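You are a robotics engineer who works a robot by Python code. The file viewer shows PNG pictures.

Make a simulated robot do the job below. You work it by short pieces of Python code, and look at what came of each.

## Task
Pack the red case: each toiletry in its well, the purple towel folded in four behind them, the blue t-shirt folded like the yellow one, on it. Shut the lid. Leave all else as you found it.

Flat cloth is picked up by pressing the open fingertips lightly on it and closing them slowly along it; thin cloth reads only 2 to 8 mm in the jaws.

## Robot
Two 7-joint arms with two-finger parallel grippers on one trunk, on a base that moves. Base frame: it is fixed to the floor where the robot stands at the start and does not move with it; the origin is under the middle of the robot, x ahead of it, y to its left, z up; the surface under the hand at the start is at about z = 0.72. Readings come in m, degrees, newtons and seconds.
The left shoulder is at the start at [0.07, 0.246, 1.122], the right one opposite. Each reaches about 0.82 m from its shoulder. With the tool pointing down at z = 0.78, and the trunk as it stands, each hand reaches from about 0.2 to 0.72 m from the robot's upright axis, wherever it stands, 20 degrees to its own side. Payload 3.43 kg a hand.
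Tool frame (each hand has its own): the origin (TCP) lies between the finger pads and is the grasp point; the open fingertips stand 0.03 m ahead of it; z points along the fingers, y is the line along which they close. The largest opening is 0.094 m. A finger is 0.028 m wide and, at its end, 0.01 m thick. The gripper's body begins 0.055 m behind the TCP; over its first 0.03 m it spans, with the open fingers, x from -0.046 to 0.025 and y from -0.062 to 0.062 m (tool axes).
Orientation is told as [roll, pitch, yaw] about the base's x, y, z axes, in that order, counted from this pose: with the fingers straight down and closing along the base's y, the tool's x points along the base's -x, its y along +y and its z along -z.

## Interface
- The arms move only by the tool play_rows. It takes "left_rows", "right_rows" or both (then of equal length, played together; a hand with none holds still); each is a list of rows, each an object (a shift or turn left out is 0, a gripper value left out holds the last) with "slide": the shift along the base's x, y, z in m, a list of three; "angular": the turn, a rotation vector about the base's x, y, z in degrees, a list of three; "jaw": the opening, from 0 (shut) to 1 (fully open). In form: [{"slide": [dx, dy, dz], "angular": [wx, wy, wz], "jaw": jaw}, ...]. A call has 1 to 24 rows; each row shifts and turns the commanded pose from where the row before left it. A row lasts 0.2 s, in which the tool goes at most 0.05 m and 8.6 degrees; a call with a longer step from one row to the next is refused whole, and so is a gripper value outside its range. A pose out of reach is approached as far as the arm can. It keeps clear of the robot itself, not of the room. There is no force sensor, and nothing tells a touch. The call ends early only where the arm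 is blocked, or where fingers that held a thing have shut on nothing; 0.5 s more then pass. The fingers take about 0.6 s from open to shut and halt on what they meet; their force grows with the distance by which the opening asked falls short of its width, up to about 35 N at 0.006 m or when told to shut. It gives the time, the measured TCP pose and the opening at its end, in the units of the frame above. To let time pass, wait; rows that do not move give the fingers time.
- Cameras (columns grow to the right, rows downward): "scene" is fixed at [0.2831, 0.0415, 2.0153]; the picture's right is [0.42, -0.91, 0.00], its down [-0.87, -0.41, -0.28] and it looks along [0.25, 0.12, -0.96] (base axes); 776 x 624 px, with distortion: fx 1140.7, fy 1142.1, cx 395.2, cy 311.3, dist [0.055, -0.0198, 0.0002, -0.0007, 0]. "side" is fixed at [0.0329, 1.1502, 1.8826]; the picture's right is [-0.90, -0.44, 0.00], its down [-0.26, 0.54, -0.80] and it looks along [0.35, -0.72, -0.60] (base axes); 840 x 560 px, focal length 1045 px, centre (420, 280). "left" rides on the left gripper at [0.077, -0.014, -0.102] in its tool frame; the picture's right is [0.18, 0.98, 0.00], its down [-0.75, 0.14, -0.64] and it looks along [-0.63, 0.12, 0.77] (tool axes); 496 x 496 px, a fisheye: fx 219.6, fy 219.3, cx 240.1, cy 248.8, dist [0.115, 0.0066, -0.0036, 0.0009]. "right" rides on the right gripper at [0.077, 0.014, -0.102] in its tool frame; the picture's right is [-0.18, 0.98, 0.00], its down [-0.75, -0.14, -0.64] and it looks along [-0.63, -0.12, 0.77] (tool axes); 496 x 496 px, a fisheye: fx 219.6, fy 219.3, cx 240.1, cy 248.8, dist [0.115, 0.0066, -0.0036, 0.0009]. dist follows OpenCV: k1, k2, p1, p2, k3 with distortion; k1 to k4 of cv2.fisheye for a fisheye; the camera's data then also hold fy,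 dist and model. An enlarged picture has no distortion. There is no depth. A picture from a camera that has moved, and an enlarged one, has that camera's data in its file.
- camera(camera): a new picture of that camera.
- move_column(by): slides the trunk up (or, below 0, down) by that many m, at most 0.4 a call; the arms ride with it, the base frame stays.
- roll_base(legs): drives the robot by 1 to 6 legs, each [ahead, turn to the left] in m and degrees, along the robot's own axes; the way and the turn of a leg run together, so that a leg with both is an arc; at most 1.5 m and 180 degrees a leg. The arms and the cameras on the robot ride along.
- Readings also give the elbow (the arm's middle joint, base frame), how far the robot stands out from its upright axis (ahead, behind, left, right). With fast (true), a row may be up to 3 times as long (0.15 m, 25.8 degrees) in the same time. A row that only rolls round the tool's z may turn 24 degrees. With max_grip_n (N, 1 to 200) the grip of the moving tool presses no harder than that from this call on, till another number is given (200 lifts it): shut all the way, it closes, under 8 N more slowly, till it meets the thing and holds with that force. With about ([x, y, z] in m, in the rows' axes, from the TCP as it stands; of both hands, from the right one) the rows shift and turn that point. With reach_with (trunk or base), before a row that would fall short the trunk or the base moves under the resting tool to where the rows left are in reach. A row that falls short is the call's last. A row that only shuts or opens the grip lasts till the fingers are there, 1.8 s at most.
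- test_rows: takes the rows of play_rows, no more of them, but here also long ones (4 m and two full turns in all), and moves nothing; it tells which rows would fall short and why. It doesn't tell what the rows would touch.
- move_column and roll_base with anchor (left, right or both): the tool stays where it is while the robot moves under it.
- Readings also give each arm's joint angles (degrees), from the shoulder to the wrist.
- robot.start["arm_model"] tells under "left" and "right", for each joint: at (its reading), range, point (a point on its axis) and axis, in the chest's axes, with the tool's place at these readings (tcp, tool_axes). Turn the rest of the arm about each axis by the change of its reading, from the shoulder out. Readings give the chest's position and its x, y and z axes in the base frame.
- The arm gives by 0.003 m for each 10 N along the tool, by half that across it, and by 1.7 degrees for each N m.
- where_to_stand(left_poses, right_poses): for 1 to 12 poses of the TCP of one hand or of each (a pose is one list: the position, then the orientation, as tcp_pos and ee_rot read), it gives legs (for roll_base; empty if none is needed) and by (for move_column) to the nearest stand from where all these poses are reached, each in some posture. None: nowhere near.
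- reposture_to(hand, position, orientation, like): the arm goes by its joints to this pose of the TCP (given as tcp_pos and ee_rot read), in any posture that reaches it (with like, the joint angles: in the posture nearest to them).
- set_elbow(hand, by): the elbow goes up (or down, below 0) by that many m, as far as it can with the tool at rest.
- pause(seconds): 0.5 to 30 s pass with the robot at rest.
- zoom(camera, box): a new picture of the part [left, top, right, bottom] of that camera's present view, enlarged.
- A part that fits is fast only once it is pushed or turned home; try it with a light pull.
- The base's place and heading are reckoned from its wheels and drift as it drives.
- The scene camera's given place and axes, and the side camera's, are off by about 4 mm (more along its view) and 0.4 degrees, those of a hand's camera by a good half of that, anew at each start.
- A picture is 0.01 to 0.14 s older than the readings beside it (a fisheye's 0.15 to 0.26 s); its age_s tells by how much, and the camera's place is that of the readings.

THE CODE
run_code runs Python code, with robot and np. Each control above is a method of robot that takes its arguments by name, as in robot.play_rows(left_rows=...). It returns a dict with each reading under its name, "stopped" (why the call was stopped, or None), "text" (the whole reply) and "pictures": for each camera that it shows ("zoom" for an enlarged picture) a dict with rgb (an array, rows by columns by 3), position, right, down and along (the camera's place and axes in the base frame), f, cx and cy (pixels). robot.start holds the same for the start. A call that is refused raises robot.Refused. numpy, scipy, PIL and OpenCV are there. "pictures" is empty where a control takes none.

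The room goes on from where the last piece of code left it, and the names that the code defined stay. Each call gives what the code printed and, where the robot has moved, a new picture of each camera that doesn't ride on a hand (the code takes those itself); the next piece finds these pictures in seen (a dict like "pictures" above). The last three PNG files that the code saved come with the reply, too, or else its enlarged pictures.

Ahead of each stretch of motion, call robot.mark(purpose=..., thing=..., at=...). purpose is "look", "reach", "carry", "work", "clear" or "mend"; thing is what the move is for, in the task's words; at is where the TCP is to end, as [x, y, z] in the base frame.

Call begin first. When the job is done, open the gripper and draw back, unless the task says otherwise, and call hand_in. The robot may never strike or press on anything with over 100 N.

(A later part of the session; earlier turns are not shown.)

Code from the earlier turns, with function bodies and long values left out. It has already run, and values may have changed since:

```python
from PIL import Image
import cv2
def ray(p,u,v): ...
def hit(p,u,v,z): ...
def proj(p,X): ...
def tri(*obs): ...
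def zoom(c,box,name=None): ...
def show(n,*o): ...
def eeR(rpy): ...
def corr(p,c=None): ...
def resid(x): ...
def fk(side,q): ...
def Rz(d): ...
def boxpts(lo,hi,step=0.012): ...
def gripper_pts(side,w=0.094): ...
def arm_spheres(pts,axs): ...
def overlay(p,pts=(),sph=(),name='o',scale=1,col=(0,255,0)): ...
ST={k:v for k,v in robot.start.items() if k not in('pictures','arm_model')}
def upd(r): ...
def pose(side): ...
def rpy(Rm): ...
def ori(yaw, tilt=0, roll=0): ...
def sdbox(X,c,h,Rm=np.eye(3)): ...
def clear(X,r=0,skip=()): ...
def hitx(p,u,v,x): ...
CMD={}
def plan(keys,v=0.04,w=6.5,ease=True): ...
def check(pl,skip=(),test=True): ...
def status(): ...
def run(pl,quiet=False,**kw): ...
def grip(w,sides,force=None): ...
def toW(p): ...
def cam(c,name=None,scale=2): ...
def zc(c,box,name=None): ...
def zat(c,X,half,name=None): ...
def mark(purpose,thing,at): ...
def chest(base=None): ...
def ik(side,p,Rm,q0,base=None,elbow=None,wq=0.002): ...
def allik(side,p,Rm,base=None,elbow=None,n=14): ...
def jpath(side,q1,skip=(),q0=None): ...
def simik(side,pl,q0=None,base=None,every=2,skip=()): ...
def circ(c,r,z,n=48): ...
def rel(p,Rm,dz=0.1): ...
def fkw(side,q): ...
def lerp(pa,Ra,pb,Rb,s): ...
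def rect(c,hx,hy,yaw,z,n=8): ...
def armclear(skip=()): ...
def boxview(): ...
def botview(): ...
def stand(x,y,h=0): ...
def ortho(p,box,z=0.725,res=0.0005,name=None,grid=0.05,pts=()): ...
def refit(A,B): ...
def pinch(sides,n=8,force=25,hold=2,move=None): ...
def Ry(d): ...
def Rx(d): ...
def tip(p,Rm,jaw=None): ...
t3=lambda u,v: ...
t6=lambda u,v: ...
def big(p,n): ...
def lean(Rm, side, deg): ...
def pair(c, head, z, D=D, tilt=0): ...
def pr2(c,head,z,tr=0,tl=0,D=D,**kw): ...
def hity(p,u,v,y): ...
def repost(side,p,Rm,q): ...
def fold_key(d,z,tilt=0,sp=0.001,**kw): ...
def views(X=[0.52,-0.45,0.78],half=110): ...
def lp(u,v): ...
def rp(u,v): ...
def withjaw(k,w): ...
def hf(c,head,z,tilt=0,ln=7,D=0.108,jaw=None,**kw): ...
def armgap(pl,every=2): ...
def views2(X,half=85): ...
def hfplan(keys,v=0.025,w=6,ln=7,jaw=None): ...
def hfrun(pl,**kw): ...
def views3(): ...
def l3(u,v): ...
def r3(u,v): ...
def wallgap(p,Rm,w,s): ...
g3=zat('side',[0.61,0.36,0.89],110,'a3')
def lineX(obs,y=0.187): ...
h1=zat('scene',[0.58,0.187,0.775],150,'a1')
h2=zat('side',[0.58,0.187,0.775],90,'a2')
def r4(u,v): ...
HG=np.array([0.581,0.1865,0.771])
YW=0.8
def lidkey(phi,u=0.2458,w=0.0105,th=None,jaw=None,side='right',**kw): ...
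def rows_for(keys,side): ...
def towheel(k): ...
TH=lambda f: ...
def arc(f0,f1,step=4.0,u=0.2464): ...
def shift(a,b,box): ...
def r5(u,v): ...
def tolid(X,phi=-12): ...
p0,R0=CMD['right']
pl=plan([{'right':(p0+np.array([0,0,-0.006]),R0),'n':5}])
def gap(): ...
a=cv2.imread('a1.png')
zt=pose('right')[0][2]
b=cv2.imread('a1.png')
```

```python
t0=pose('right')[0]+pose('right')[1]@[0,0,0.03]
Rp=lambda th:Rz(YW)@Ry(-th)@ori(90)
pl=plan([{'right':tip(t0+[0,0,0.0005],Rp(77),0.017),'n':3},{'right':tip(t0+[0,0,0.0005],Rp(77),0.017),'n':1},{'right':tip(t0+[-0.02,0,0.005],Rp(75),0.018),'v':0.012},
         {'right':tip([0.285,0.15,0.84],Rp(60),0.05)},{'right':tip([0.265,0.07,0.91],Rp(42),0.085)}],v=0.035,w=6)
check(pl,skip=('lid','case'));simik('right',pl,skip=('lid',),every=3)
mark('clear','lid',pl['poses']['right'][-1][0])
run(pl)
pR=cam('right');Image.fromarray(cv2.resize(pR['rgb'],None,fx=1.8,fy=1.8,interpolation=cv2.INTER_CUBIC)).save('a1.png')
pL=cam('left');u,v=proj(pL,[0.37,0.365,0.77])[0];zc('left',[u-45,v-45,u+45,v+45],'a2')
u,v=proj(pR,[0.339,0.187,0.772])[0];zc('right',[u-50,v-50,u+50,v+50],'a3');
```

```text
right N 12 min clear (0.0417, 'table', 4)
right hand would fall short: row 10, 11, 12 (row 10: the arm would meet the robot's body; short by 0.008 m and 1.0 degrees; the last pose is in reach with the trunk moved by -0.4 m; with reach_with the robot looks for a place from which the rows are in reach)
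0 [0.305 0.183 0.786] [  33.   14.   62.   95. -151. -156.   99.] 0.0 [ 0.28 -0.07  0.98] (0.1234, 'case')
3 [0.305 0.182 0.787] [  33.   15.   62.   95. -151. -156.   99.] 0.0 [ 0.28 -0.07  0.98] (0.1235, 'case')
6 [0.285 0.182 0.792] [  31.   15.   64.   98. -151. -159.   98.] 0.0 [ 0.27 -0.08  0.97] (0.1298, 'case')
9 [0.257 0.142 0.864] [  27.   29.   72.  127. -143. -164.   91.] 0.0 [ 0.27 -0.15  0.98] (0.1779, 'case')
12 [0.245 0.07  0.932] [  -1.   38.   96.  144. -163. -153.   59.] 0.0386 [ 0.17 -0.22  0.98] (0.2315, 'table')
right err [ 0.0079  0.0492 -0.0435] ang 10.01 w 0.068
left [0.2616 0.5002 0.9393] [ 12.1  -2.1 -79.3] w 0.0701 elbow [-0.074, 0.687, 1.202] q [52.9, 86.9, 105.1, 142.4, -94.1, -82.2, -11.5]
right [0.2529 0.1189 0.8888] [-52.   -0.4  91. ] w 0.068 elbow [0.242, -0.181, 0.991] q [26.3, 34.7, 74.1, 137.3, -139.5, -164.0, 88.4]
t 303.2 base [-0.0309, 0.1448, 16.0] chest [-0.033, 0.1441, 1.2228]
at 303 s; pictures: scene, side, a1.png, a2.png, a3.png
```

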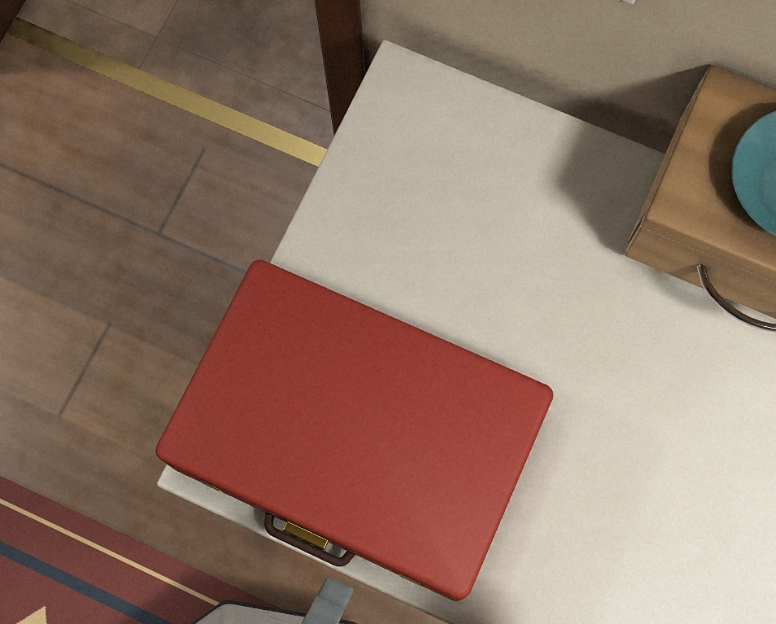

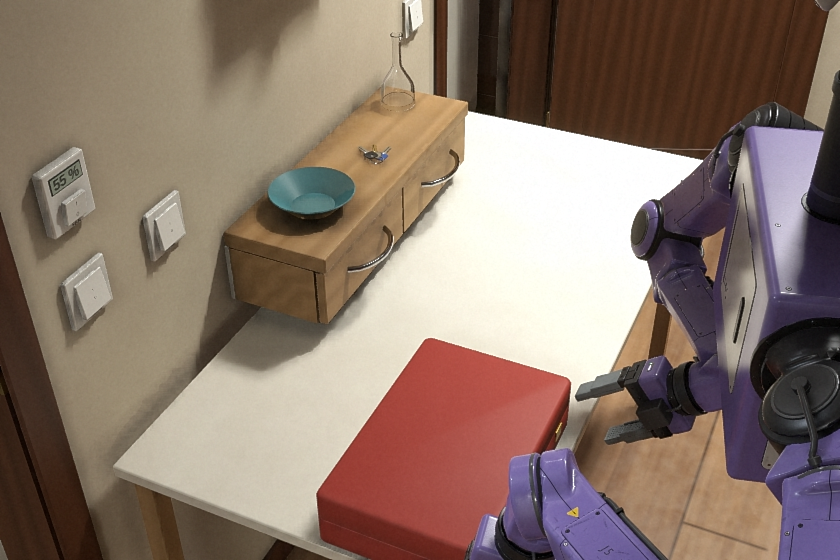

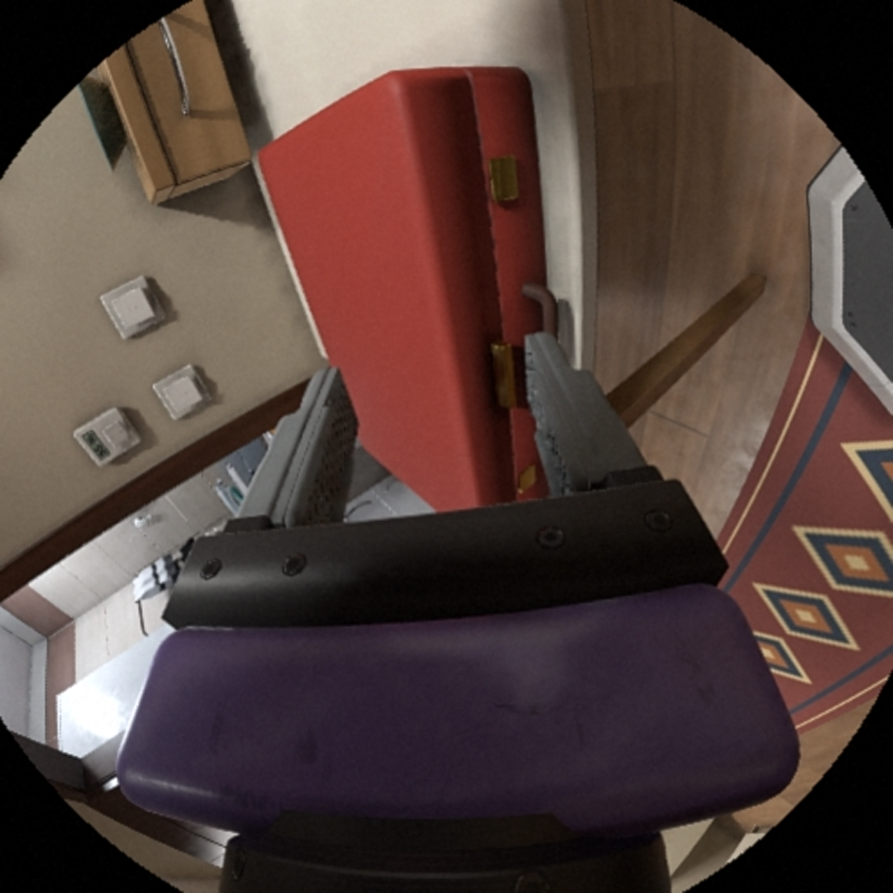

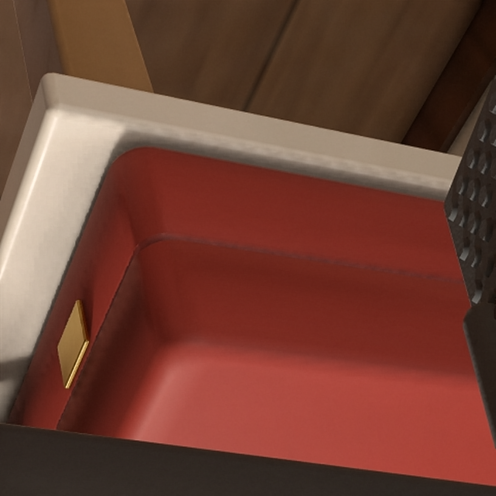

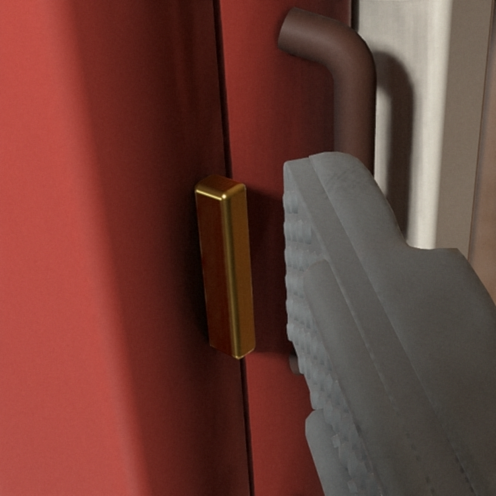

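```python
CMD.clear()
mark('clear','lid',pose('right')[0]-0.12*chest()[1][:,0])
r=upd(robot.roll_base(legs=[[-0.12,0]]));print(r['stopped']);status()
s0=robot.start['pictures']['side']['rgb'];s1=cam('side')['rgb'];c0_=robot.start['pictures']['scene']['rgb'];c1_=cam('scene')['rgb']
f=lambda im:cv2.resize(im[0:340,20:500],None,fx=1.6,fy=1.6,interpolation=cv2.INTER_CUBIC)
Image.fromarray(np.hstack([f(s0),f(s1)])).save('a1.png')
Image.fromarray(np.hstack([c0_,c1_])).save('a2.png')
pR=cam('right');u,v=proj(pR,[0.339,0.13,0.772])[0];zc('right',[u-60,v-60,u+60,v+60],'a3');
```

```text
None
left [0.1482 0.4682 0.9384] [ 11.6  -2.1 -79.3] w 0.0701 elbow [-0.189, 0.654, 1.202] q [53.0, 86.7, 105.1, 142.2, -93.6, -82.6, -11.6]
right [0.139  0.0864 0.8882] [-52.   -0.4  91. ] w 0.068 elbow [0.126, -0.214, 0.991] q [26.3, 34.7, 74.1, 137.4, -139.6, -164.1, 88.4]
t 304.6 base [-0.1514, 0.1131, 15.8] chest [-0.146, 0.1116, 1.2228]
at 305 s; pictures: scene, side, a1.png, a2.png, a3.png
```

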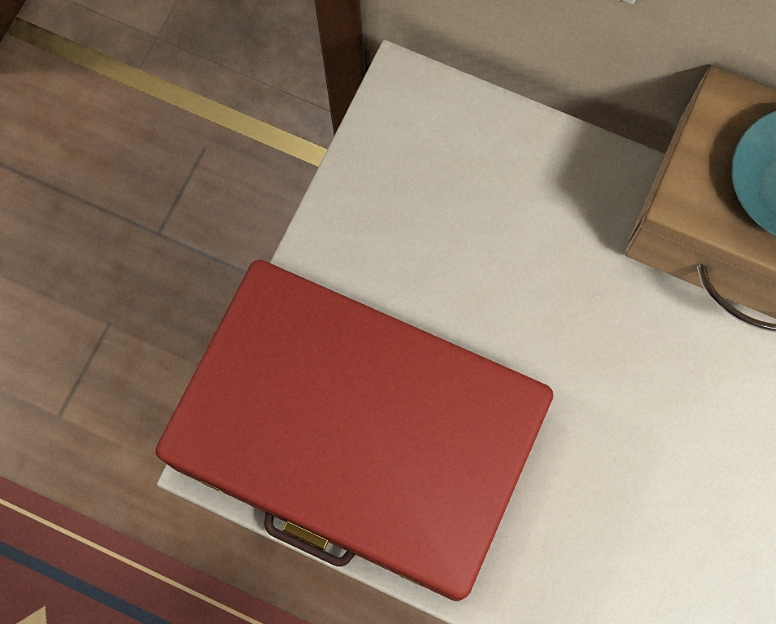

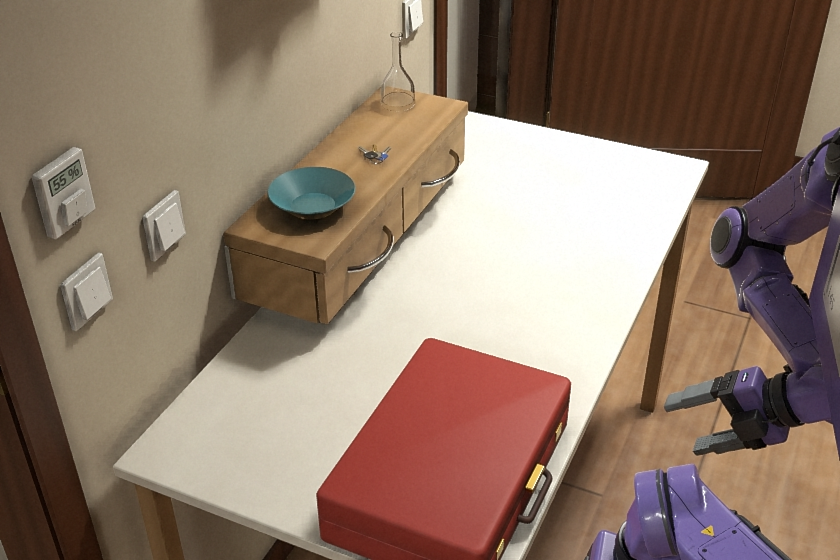

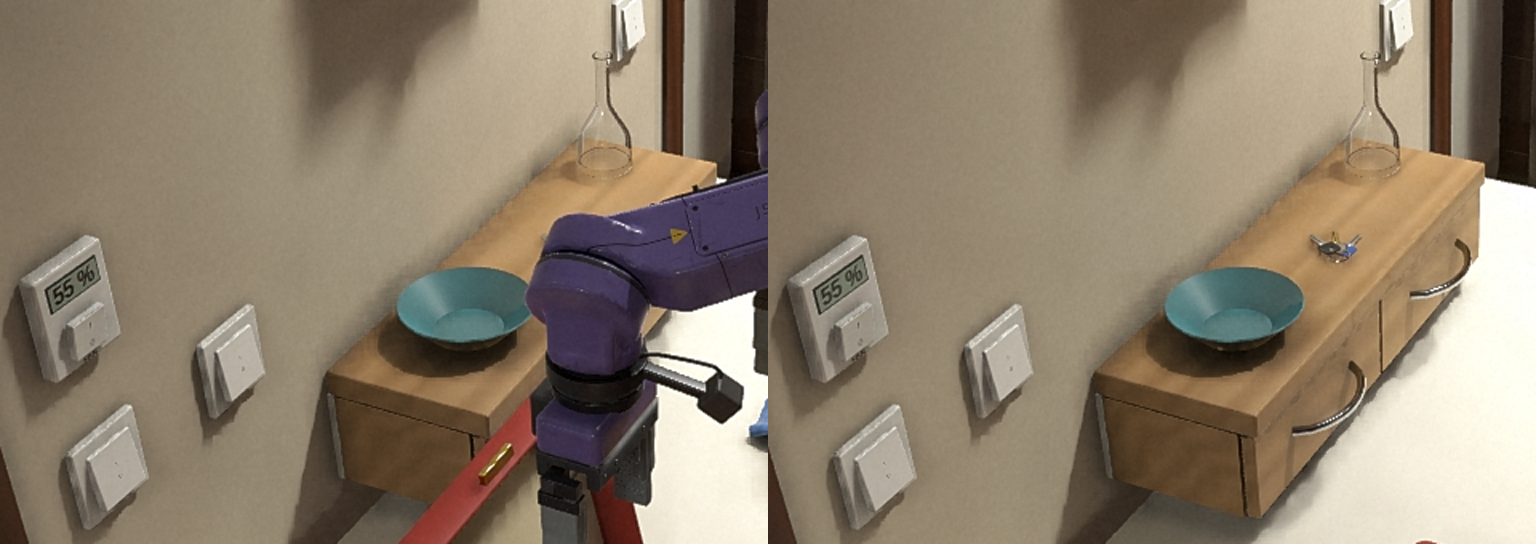

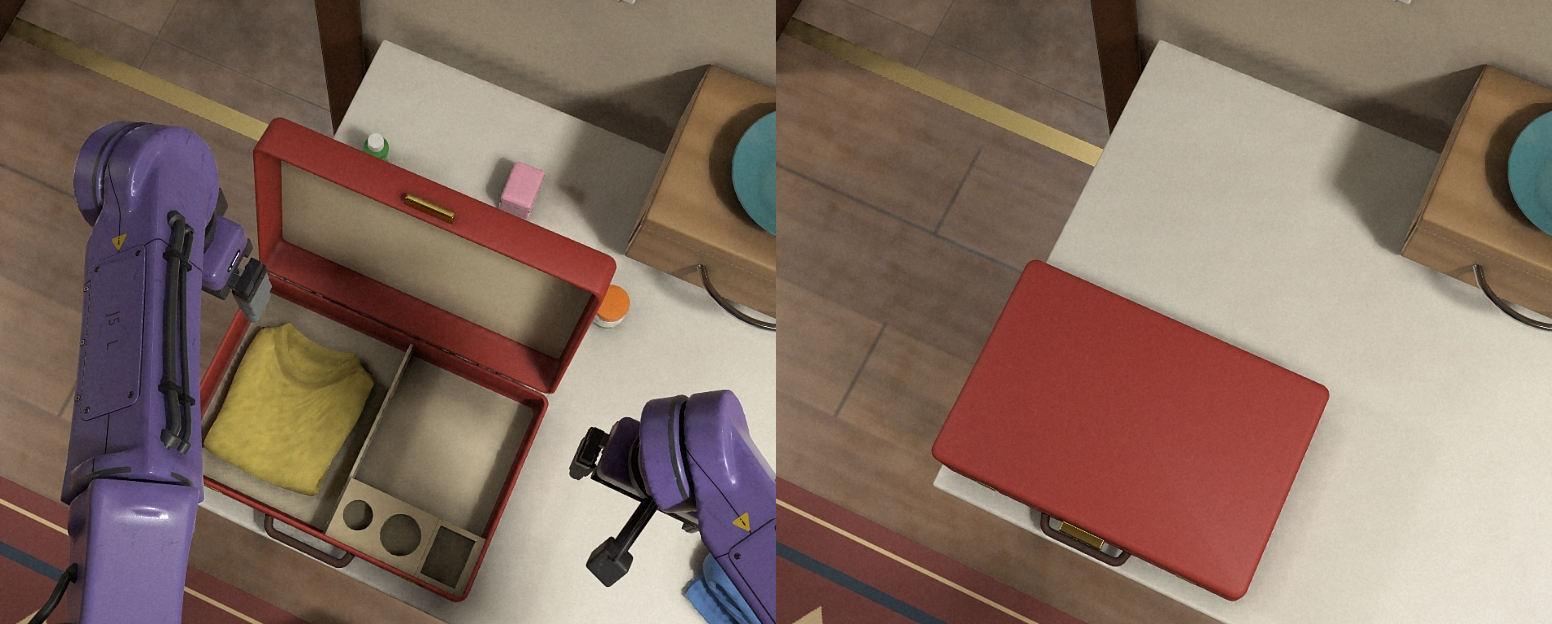

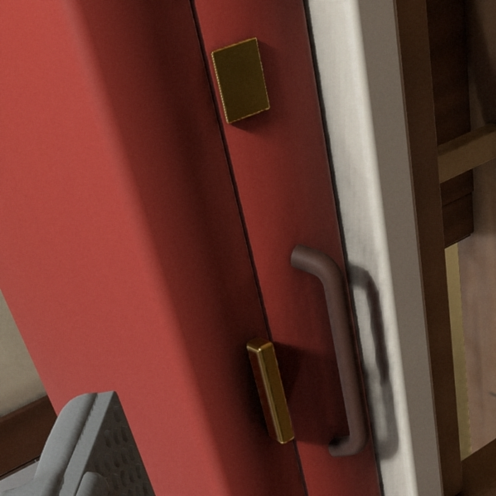

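Request:
hand_in()

```text
Handed in.
```

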